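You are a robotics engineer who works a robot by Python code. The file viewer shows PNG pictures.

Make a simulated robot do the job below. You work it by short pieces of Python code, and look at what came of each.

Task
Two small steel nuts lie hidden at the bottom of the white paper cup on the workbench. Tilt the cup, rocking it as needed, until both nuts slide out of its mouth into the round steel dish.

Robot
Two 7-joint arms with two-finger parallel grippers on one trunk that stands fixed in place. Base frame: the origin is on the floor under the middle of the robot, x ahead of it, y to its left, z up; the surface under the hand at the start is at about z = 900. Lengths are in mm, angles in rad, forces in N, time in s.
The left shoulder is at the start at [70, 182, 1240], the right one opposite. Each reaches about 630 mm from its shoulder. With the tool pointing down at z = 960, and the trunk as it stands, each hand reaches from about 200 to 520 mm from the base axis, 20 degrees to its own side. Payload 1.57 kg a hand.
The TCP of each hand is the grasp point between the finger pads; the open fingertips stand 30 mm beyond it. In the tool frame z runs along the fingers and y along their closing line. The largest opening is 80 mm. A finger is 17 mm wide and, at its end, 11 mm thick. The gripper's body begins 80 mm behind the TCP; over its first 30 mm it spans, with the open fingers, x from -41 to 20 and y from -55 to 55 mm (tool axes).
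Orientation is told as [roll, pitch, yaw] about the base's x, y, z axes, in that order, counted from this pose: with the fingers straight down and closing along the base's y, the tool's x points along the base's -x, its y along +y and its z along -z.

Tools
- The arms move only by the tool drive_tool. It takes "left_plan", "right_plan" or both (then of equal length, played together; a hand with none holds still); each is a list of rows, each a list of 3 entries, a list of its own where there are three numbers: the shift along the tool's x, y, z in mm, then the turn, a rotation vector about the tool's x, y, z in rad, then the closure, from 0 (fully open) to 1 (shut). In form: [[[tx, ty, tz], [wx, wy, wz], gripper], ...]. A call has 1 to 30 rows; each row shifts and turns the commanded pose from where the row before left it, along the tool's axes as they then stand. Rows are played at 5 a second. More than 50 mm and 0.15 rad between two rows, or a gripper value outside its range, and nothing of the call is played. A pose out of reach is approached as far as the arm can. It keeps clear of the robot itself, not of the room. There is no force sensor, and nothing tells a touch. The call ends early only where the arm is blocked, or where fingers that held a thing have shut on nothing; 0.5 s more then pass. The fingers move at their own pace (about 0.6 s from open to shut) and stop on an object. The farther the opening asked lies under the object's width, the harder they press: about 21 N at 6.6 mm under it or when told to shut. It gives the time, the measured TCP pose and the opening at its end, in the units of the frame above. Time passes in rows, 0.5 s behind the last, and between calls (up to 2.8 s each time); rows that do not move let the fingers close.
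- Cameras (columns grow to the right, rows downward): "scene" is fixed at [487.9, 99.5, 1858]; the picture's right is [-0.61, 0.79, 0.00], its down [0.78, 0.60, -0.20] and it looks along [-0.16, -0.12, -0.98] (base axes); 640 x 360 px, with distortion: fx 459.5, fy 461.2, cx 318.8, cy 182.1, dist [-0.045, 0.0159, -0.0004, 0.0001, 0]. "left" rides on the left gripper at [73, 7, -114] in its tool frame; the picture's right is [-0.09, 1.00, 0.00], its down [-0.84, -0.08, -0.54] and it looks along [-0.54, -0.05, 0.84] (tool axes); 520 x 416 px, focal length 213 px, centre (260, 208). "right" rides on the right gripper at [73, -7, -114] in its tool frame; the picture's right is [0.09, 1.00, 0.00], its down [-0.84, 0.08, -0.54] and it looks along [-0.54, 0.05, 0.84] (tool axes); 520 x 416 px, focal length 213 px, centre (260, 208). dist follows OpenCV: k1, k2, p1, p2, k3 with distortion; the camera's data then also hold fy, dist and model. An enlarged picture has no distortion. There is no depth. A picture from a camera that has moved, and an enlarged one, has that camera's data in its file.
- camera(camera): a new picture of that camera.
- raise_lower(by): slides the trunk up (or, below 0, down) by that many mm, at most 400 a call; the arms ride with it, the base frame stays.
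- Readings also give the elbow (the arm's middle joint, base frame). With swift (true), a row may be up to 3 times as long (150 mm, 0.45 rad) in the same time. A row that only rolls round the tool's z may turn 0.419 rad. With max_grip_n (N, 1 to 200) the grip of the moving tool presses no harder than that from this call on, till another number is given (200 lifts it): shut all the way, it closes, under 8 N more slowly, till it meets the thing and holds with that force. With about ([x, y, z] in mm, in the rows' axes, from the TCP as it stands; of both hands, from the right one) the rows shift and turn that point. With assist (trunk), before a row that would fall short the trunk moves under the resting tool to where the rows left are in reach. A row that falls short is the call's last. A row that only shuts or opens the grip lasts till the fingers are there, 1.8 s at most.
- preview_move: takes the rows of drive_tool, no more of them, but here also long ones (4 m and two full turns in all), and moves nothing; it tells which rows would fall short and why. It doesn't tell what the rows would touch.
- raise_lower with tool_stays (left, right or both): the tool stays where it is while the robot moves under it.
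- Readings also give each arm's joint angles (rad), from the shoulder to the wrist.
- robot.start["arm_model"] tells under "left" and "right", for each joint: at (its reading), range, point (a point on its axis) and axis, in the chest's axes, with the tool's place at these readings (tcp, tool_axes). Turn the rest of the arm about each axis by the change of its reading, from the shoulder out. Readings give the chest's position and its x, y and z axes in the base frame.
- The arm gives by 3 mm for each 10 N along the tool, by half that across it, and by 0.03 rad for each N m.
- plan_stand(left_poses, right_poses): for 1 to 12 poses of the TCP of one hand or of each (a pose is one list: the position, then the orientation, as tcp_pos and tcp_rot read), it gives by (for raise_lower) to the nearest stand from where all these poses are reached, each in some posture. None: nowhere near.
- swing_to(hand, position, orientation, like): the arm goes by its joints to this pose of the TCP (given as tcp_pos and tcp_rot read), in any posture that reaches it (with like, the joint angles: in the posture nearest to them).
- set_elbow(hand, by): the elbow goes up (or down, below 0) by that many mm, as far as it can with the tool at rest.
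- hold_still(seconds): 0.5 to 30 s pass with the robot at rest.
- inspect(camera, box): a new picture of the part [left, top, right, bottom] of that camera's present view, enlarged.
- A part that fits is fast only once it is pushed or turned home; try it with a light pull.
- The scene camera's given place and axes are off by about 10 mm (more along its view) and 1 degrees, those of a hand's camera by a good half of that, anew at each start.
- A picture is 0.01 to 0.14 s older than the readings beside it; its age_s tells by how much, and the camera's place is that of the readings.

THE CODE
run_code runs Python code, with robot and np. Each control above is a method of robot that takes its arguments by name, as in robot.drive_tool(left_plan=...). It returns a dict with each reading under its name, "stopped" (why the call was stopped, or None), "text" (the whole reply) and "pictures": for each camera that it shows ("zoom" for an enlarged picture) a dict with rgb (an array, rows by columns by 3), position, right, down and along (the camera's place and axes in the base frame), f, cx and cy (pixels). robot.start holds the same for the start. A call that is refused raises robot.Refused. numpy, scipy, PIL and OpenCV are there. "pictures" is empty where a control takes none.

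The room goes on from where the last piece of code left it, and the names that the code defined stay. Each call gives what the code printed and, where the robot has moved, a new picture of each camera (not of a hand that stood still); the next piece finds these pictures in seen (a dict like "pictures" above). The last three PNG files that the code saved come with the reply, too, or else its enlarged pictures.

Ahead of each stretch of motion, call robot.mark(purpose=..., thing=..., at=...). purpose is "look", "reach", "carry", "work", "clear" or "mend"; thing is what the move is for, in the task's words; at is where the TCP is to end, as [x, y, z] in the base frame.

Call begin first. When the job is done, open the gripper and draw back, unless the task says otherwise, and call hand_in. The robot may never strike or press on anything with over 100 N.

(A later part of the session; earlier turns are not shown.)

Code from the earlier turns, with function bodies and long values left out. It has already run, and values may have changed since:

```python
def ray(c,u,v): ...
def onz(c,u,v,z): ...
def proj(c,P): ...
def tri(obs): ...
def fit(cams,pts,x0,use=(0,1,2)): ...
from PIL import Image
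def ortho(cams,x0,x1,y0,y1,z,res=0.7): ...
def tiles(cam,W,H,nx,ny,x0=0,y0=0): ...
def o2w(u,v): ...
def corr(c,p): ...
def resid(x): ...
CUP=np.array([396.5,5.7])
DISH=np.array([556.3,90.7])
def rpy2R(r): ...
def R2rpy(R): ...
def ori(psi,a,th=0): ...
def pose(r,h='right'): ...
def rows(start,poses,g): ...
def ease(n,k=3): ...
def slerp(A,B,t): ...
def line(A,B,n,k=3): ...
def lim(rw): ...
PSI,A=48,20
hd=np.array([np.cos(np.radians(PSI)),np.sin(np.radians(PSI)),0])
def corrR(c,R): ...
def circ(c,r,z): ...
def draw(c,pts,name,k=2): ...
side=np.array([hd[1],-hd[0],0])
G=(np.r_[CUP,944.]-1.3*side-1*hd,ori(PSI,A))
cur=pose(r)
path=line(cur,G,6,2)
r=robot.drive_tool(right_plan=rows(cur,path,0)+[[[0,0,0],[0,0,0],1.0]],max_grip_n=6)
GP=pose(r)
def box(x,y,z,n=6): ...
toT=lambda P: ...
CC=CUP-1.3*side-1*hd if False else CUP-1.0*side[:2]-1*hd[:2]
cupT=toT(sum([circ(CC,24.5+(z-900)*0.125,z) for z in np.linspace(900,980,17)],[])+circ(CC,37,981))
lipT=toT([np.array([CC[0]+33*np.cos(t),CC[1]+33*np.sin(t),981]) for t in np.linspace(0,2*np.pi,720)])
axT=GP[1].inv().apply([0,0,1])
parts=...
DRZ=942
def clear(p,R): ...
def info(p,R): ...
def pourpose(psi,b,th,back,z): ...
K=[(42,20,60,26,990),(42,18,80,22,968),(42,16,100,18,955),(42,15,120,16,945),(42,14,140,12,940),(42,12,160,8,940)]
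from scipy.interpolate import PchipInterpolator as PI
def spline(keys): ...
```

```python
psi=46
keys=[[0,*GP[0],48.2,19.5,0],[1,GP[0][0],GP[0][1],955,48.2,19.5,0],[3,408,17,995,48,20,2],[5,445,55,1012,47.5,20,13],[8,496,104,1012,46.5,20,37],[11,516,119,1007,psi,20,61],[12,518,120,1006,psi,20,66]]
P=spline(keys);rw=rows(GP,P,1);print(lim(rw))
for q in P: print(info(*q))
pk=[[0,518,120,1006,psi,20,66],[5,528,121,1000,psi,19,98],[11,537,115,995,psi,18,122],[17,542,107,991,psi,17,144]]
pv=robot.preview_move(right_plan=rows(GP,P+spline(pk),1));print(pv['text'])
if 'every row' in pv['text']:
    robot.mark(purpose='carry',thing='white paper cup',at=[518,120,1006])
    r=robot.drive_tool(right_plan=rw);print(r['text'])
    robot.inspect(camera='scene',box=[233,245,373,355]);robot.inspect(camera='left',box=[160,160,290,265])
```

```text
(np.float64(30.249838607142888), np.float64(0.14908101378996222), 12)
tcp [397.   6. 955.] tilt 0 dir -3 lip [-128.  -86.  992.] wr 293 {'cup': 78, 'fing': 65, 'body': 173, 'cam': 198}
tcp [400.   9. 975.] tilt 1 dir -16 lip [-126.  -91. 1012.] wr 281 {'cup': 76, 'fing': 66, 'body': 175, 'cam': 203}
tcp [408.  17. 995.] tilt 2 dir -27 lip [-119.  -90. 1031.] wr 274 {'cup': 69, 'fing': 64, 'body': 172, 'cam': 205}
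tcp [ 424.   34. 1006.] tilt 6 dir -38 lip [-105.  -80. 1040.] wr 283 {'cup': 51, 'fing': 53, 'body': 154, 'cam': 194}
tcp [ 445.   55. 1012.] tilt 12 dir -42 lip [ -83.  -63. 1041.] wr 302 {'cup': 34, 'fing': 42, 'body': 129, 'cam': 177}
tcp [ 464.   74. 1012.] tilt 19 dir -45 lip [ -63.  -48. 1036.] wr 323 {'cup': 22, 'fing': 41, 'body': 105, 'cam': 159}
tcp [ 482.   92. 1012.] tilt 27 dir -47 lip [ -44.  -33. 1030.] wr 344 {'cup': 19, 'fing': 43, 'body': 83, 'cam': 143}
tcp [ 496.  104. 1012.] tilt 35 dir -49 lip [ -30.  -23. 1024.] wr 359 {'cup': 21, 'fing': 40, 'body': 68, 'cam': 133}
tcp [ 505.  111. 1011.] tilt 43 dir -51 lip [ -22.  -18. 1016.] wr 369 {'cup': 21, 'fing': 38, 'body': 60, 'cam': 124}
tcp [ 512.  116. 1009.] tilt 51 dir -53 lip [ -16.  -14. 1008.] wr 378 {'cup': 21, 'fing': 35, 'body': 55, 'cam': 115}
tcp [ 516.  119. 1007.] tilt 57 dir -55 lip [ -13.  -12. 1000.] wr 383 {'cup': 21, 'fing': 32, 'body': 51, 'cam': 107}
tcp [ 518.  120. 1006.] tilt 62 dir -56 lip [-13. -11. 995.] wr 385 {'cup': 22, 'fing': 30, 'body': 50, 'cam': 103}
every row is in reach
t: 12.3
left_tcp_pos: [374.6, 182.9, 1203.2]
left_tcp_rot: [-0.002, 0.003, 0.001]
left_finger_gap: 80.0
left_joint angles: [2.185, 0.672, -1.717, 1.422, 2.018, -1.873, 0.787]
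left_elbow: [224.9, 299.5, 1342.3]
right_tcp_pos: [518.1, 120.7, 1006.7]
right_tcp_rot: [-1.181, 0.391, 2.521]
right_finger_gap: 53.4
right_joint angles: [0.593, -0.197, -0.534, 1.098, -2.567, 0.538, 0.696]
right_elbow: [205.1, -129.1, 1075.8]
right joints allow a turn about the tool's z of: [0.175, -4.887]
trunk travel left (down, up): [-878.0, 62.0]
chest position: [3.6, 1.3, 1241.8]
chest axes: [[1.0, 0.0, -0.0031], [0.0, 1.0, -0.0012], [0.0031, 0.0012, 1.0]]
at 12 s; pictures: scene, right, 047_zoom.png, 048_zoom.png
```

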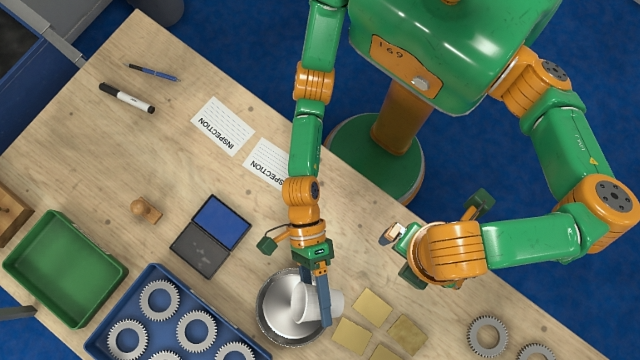

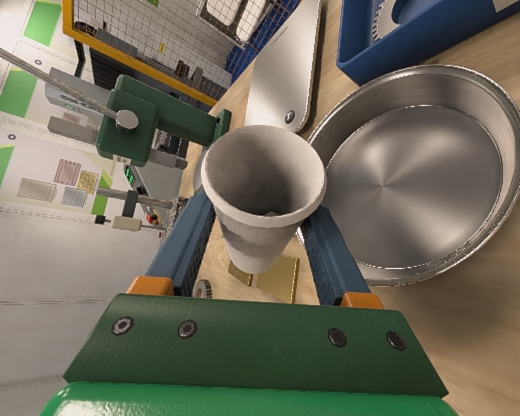

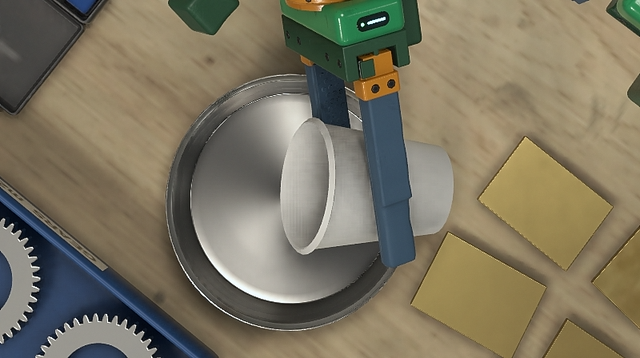

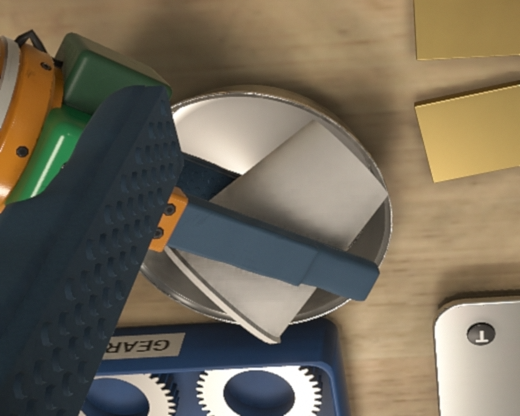

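```python
zc=robot.inspect(camera='right',box=[170,110,360,290])
cur=pose(r)
pk=[[0,*cur[0],psi,20,66],[5,528,121,1000,psi,19,98],[11,537,115,995,psi,18,122],[17,542,107,991,psi,17,144]]
print((cur[1].inv()*ori(psi,20,66)).as_rotvec())
pv=robot.preview_move(right_plan=rows(cur,spline(pk),1));print(pv['text'])
Image.fromarray(zc['pictures']['zoom']['rgb']).resize((1040,832),Image.BICUBIC).save('c.png')
```

```text
[ 0.01209363 -0.00278112 -0.00240239]
every row is in reach
at 12 s; pictures: scene, c.png
```

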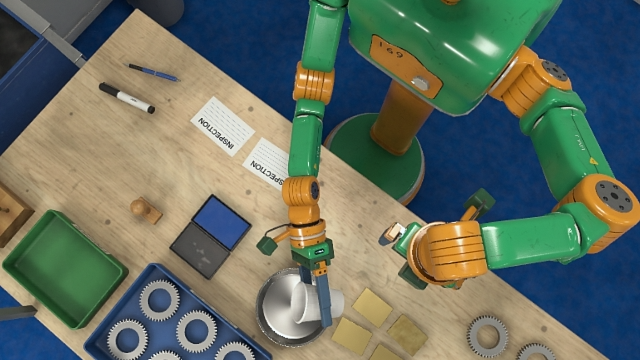

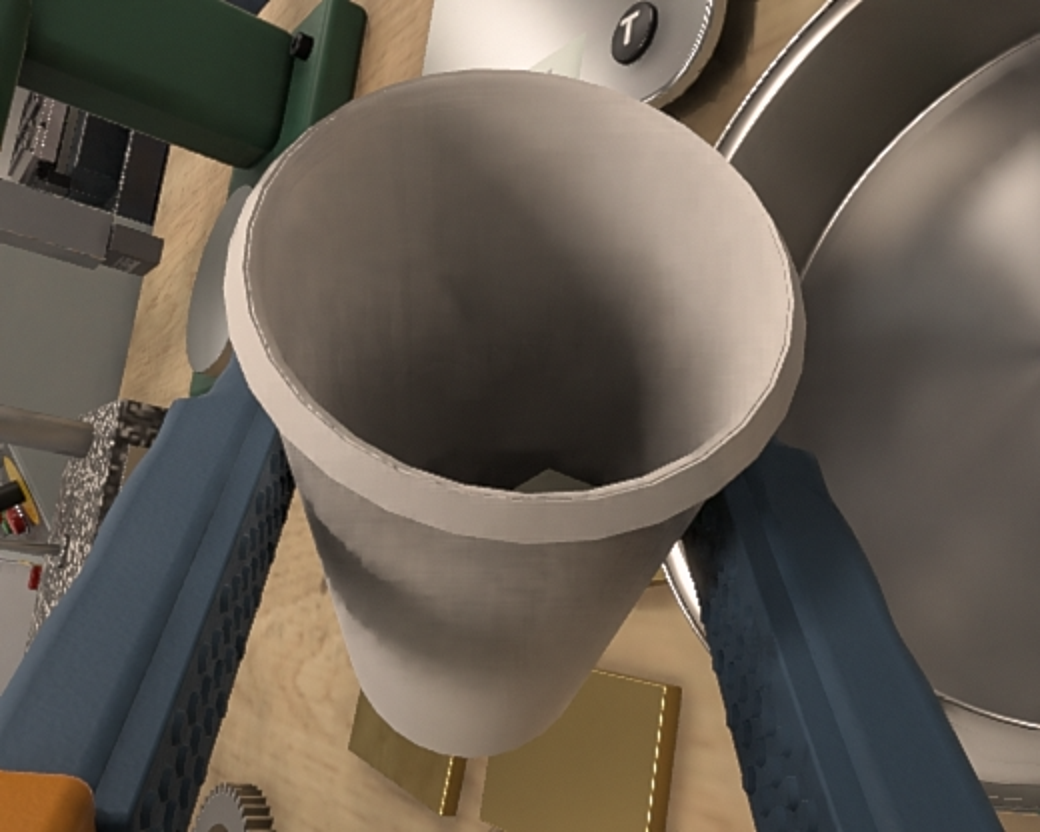

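```python
P=spline(pk);rw=rows(cur,P,1);print(lim(rw))
for q in P[::2]: print(info(*q))
robot.mark(purpose='work',thing='white paper cup, tilted to pour the two steel nuts into the round steel dish',at=[542,107,991])
r=robot.drive_tool(right_plan=rw,max_grip_n=4);print(r['text'])
robot.inspect(camera='scene',box=[233,245,373,355]);robot.inspect(camera='right',box=[150,0,480,280])
```

```text
(np.float64(2.656391503941909), np.float64(0.1264821513560431), 17)
tcp [ 520.  121. 1005.] tilt 68 dir -58 lip [-12.  -9. 989.] wr 388 {'cup': 25, 'fing': 28, 'body': 48, 'cam': 97}
tcp [ 524.  121. 1002.] tilt 81 dir -62 lip [-13.  -7. 977.] wr 393 {'cup': 30, 'fing': 23, 'body': 41, 'cam': 85}
tcp [ 528.  121. 1000.] tilt 91 dir -65 lip [-14.  -3. 968.] wr 397 {'cup': 33, 'fing': 18, 'body': 35, 'cam': 73}
tcp [531. 120. 998.] tilt 99 dir -68 lip [-14.  -0. 961.] wr 400 {'cup': 35, 'fing': 15, 'body': 32, 'cam': 62}
tcp [534. 118. 996.] tilt 106 dir -71 lip [-14.   1. 956.] wr 403 {'cup': 37, 'fing': 14, 'body': 31, 'cam': 54}
tcp [537. 115. 995.] tilt 112 dir -75 lip [-14.   3. 952.] wr 405 {'cup': 35, 'fing': 15, 'body': 31, 'cam': 48}
tcp [539. 113. 994.] tilt 118 dir -79 lip [-14.   4. 948.] wr 406 {'cup': 31, 'fing': 17, 'body': 32, 'cam': 44}
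tcp [541. 110. 992.] tilt 124 dir -83 lip [-14.   6. 946.] wr 407 {'cup': 29, 'fing': 18, 'body': 33, 'cam': 41}
tcp [542. 107. 991.] tilt 129 dir -88 lip [-14.   8. 943.] wr 408 {'cup': 27, 'fing': 20, 'body': 36, 'cam': 41}
t: 16.7
left_tcp_pos: [374.9, 182.6, 1202.9]
left_tcp_rot: [-0.002, 0.003, 0.001]
left_finger_gap: 80.0
left_joint angles: [2.185, 0.672, -1.717, 1.422, 2.018, -1.873, 0.787]
left_elbow: [224.9, 299.5, 1342.3]
right_tcp_pos: [542.7, 107.5, 990.1]
right_tcp_rot: [-1.095, -0.884, 2.002]
right_finger_gap: 53.4
right_joint angles: [0.679, -0.257, -0.337, 0.775, -2.091, 0.438, 1.407]
right_elbow: [218.8, -119.9, 1090.1]
right joints allow a turn about the tool's z of: [0.349, -4.712]
trunk travel left (down, up): [-878.0, 62.0]
chest position: [3.7, 1.2, 1241.7]
chest axes: [[1.0, 0.0, -0.0031], [0.0, 1.0, -0.0012], [0.0031, 0.0012, 1.0]]
at 17 s; pictures: scene, right, 054_zoom.png, 055_zoom.png
```

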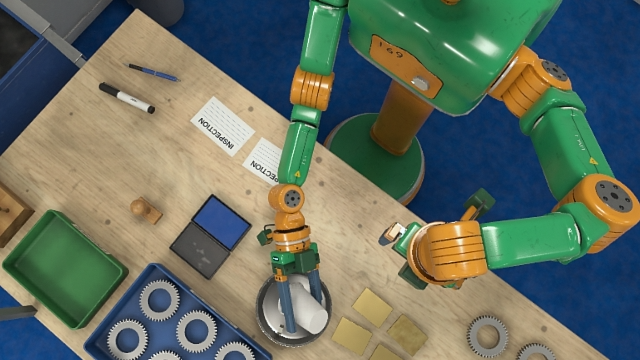

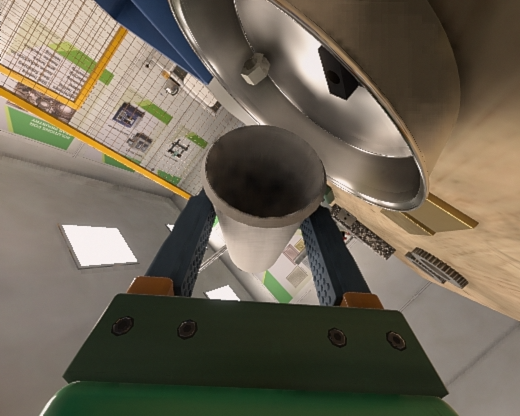

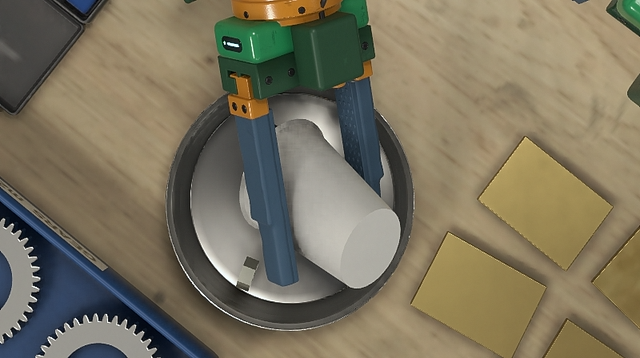

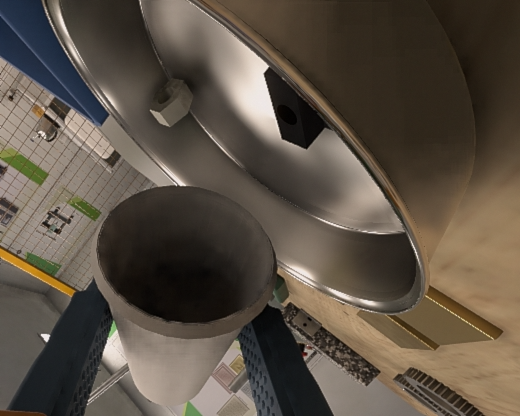

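```python
cur=pose(r)
g=GP[0]
keys=[[0,*cur[0],psi,17,144],[1,542,107,993,psi,17.2,139],[6,532,105,1009,psi,18.2,98],[11,502,88,1015,46.8,19,57],[15,450,48,1011,47.5,19.5,24],[18,408,15,995,48.2,19.5,3],[19,400,9,983,48.2,19.5,0],[21,g[0],g[1],957,48.2,19.5,0],[22,g[0],g[1],948.5,48.2,19.5,0],[23,g[0],g[1],944.2,48.2,19.5,0]]
P=spline(keys);rw=rows(cur,P,1);print(lim(rw))
cl=[min(clear(*q).values()) for q in P];print(cl)
pv=robot.preview_move(right_plan=rw);print(pv['text'])
if 'every row' in pv['text'] and min(cl)>=14 and lim(rw)[1]<0.15:
    robot.mark(purpose='carry',thing='white paper cup',at=[float(v) for v in g])
    r=robot.drive_tool(right_plan=rw);print(r['text'])
    robot.inspect(camera='scene',box=[269,185,349,245]);robot.inspect(camera='left',box=[115,110,195,180]);robot.inspect(camera='scene',box=[233,260,353,355])
```

```text
(np.float64(19.98807569202249), np.float64(0.15603123763968954), 23)
[21, 23, 25, 28, 31, 32, 32, 32, 32, 31, 28, 25, 23, 26, 33, 44, 55, 65, 69, 68, 65, 64, 64]
every row is in reach
at 17 s; pictures: scene
```

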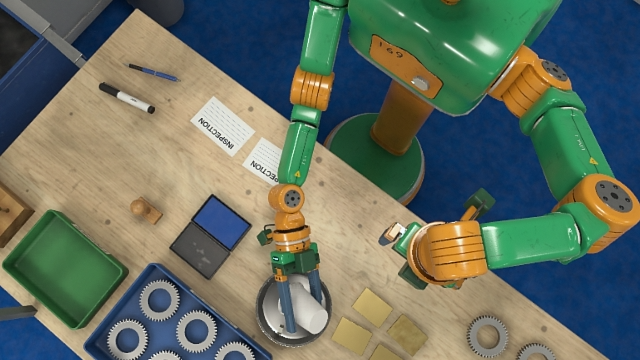

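```python
keys=[[0,*cur[0],psi,17,144],[1,542,107,993,psi,17.2,139],[6,532,105,1009,psi,18.2,100],[11,504,90,1015,46.8,19,61],[15,458,54,1011,47.5,19.5,30],[19,408,15,995,48.2,19.5,3],[20,400,9,983,48.2,19.5,0],[22,g[0],g[1],957,48.2,19.5,0],[23,g[0],g[1],948.5,48.2,19.5,0],[24,g[0],g[1],944.2,48.2,19.5,0]]
P=spline(keys);rw=rows(cur,P,1);print(lim(rw))
cl=[min(clear(*q).values()) for q in P];print(cl)
pv=robot.preview_move(right_plan=rw);print(pv['text'])
if 'every row' in pv['text'] and min(cl)>=14 and lim(rw)[1]<0.15:
    robot.mark(purpose='carry',thing='white paper cup',at=[float(v) for v in g])
    r=robot.drive_tool(right_plan=rw);print(r['text'])
    robot.inspect(camera='scene',box=[269,185,349,245]);robot.inspect(camera='left',box=[115,110,195,180]);robot.inspect(camera='scene',box=[233,260,353,355])
```

```text
(np.float64(17.499039470360245), np.float64(0.1472834756030123), 24)
[21, 23, 25, 27, 31, 32, 32, 32, 32, 32, 29, 26, 24, 24, 28, 36, 46, 56, 65, 69, 68, 65, 64, 64]
every row is in reach
t: 22.7
left_tcp_pos: [375.5, 180.9, 1203.5]
left_tcp_rot: [-0.002, 0.003, 0.001]
left_finger_gap: 80.0
left_joint angles: [2.185, 0.668, -1.717, 1.415, 2.016, -1.876, 0.782]
left_elbow: [222.3, 300.4, 1346.4]
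right_tcp_pos: [396.3, 5.4, 944.0]
right_tcp_rot: [-0.023, 1.233, -2.33]
right_finger_gap: 53.4
right_joint angles: [0.162, 0.538, -0.819, 1.789, -2.557, 0.269, -0.101]
right_elbow: [119.4, -282.0, 1049.7]
right joints allow a turn about the tool's z of: [3.142, -3.316]
trunk travel left (down, up): [-878.0, 62.0]
chest position: [3.6, 0.3, 1239.8]
chest axes: [[1.0, 0.0, -0.0024], [0.0, 1.0, -0.0003], [0.0024, 0.0003, 1.0]]
at 23 s; pictures: scene, right, 061_zoom.png, 062_zoom.png, 063_zoom.png
```

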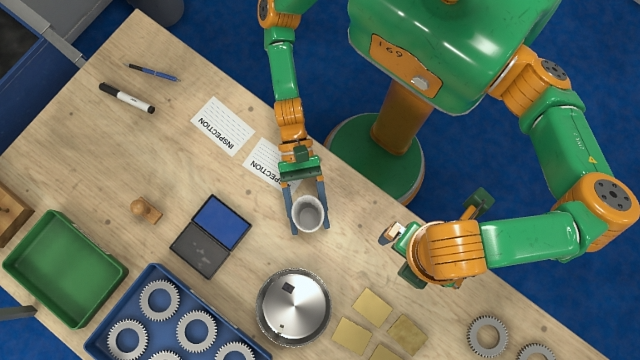

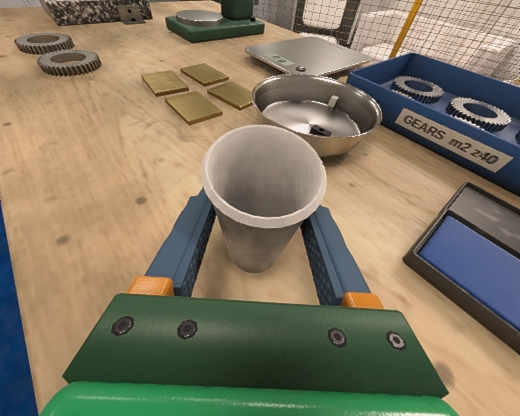

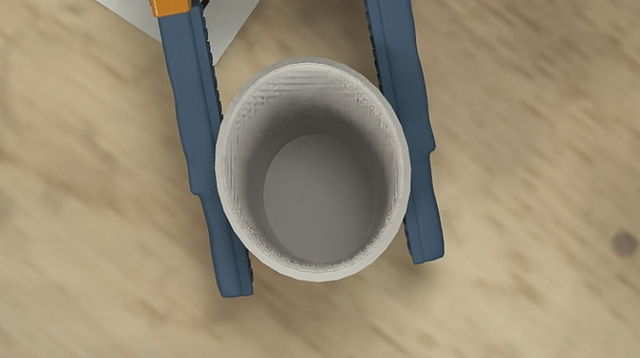

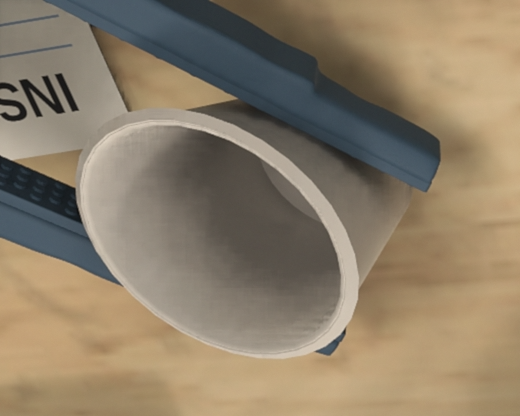

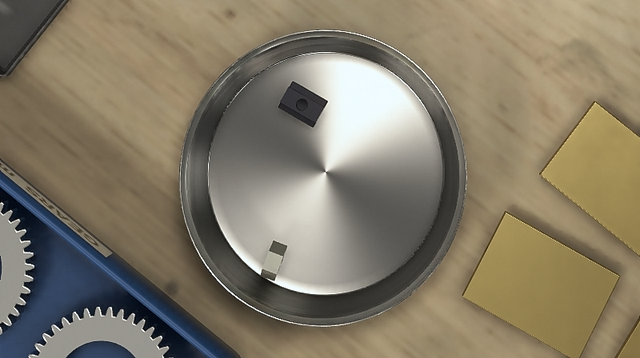

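```python
cur=pose(r)
end=cur[0]-115*hd+[0,0,75]
robot.mark(purpose='clear',thing='white paper cup',at=[float(v) for v in end])
keys=[[0,*cur[0],48.2,19.5,0],[1,*(cur[0]-8*hd),48.2,19.5,0],[3,*(cur[0]-48*hd+[0,0,9]),48.2,19.5,0],[6,*(cur[0]-102*hd+[0,0,54]),48.2,19.5,0],[8,*end,48.2,19.5,0]]
rw=[[[0,0,0],[0,0,0],0.0]]+rows(cur,spline(keys),0)
pv=robot.preview_move(right_plan=rw);print(pv['text'])
if 'every row' in pv['text']:
    r=robot.drive_tool(right_plan=rw);print(r['text'])
    robot.inspect(camera='scene',box=[269,185,349,245]);robot.inspect(camera='left',box=[115,110,195,180]);robot.inspect(camera='scene',box=[233,260,353,355])
```

```text
every row is in reach
t: 25.2
left_tcp_pos: [375.0, 179.6, 1203.3]
left_tcp_rot: [-0.002, 0.003, 0.001]
left_finger_gap: 80.0
left_joint angles: [2.183, 0.667, -1.717, 1.41, 2.016, -1.876, 0.78]
left_elbow: [222.3, 300.4, 1346.4]
right_tcp_pos: [317.1, -80.6, 1018.6]
right_tcp_rot: [-0.003, 1.227, -2.298]
right_finger_gap: 80.1
right_joint angles: [-0.414, 1.063, -0.333, 2.402, -2.508, 0.239, 0.049]
right_elbow: [46.8, -369.2, 1126.6]
right joints allow a turn about the tool's z of: [4.014, -3.316]
trunk travel left (down, up): [-878.0, 62.0]
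chest position: [1.7, -1.1, 1239.2]
chest axes: [[1.0, 0.0, -0.0018], [0.0, 1.0, 0.0002], [0.0018, -0.0002, 1.0]]
at 25 s; pictures: scene, right, 067_zoom.png, 068_zoom.png, 069_zoom.png
```

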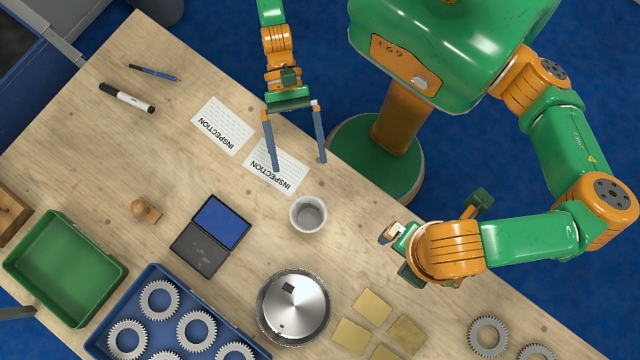

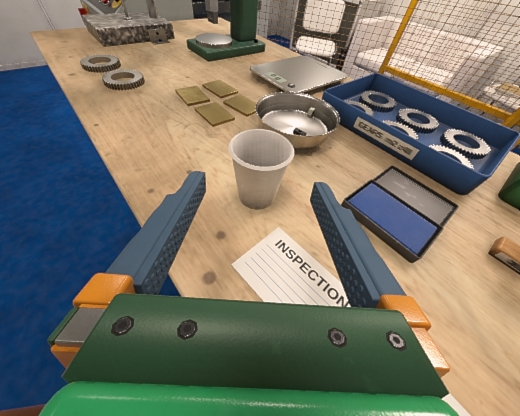

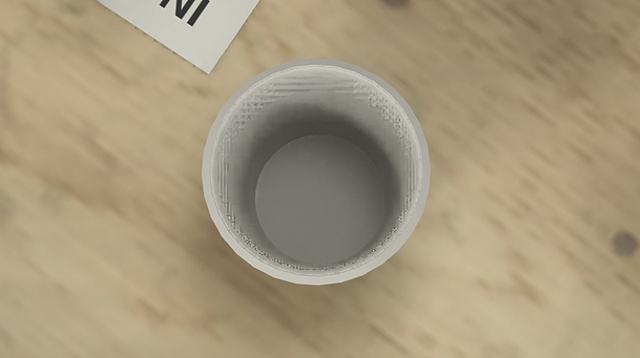

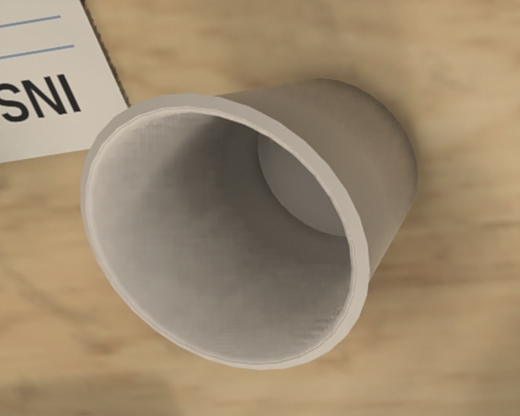

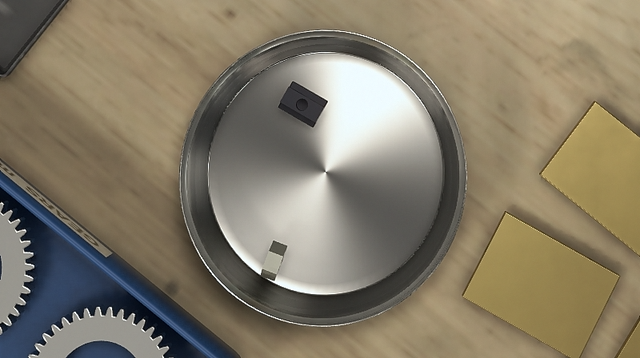

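Request:
hand_in()

```text
Handed in.
```

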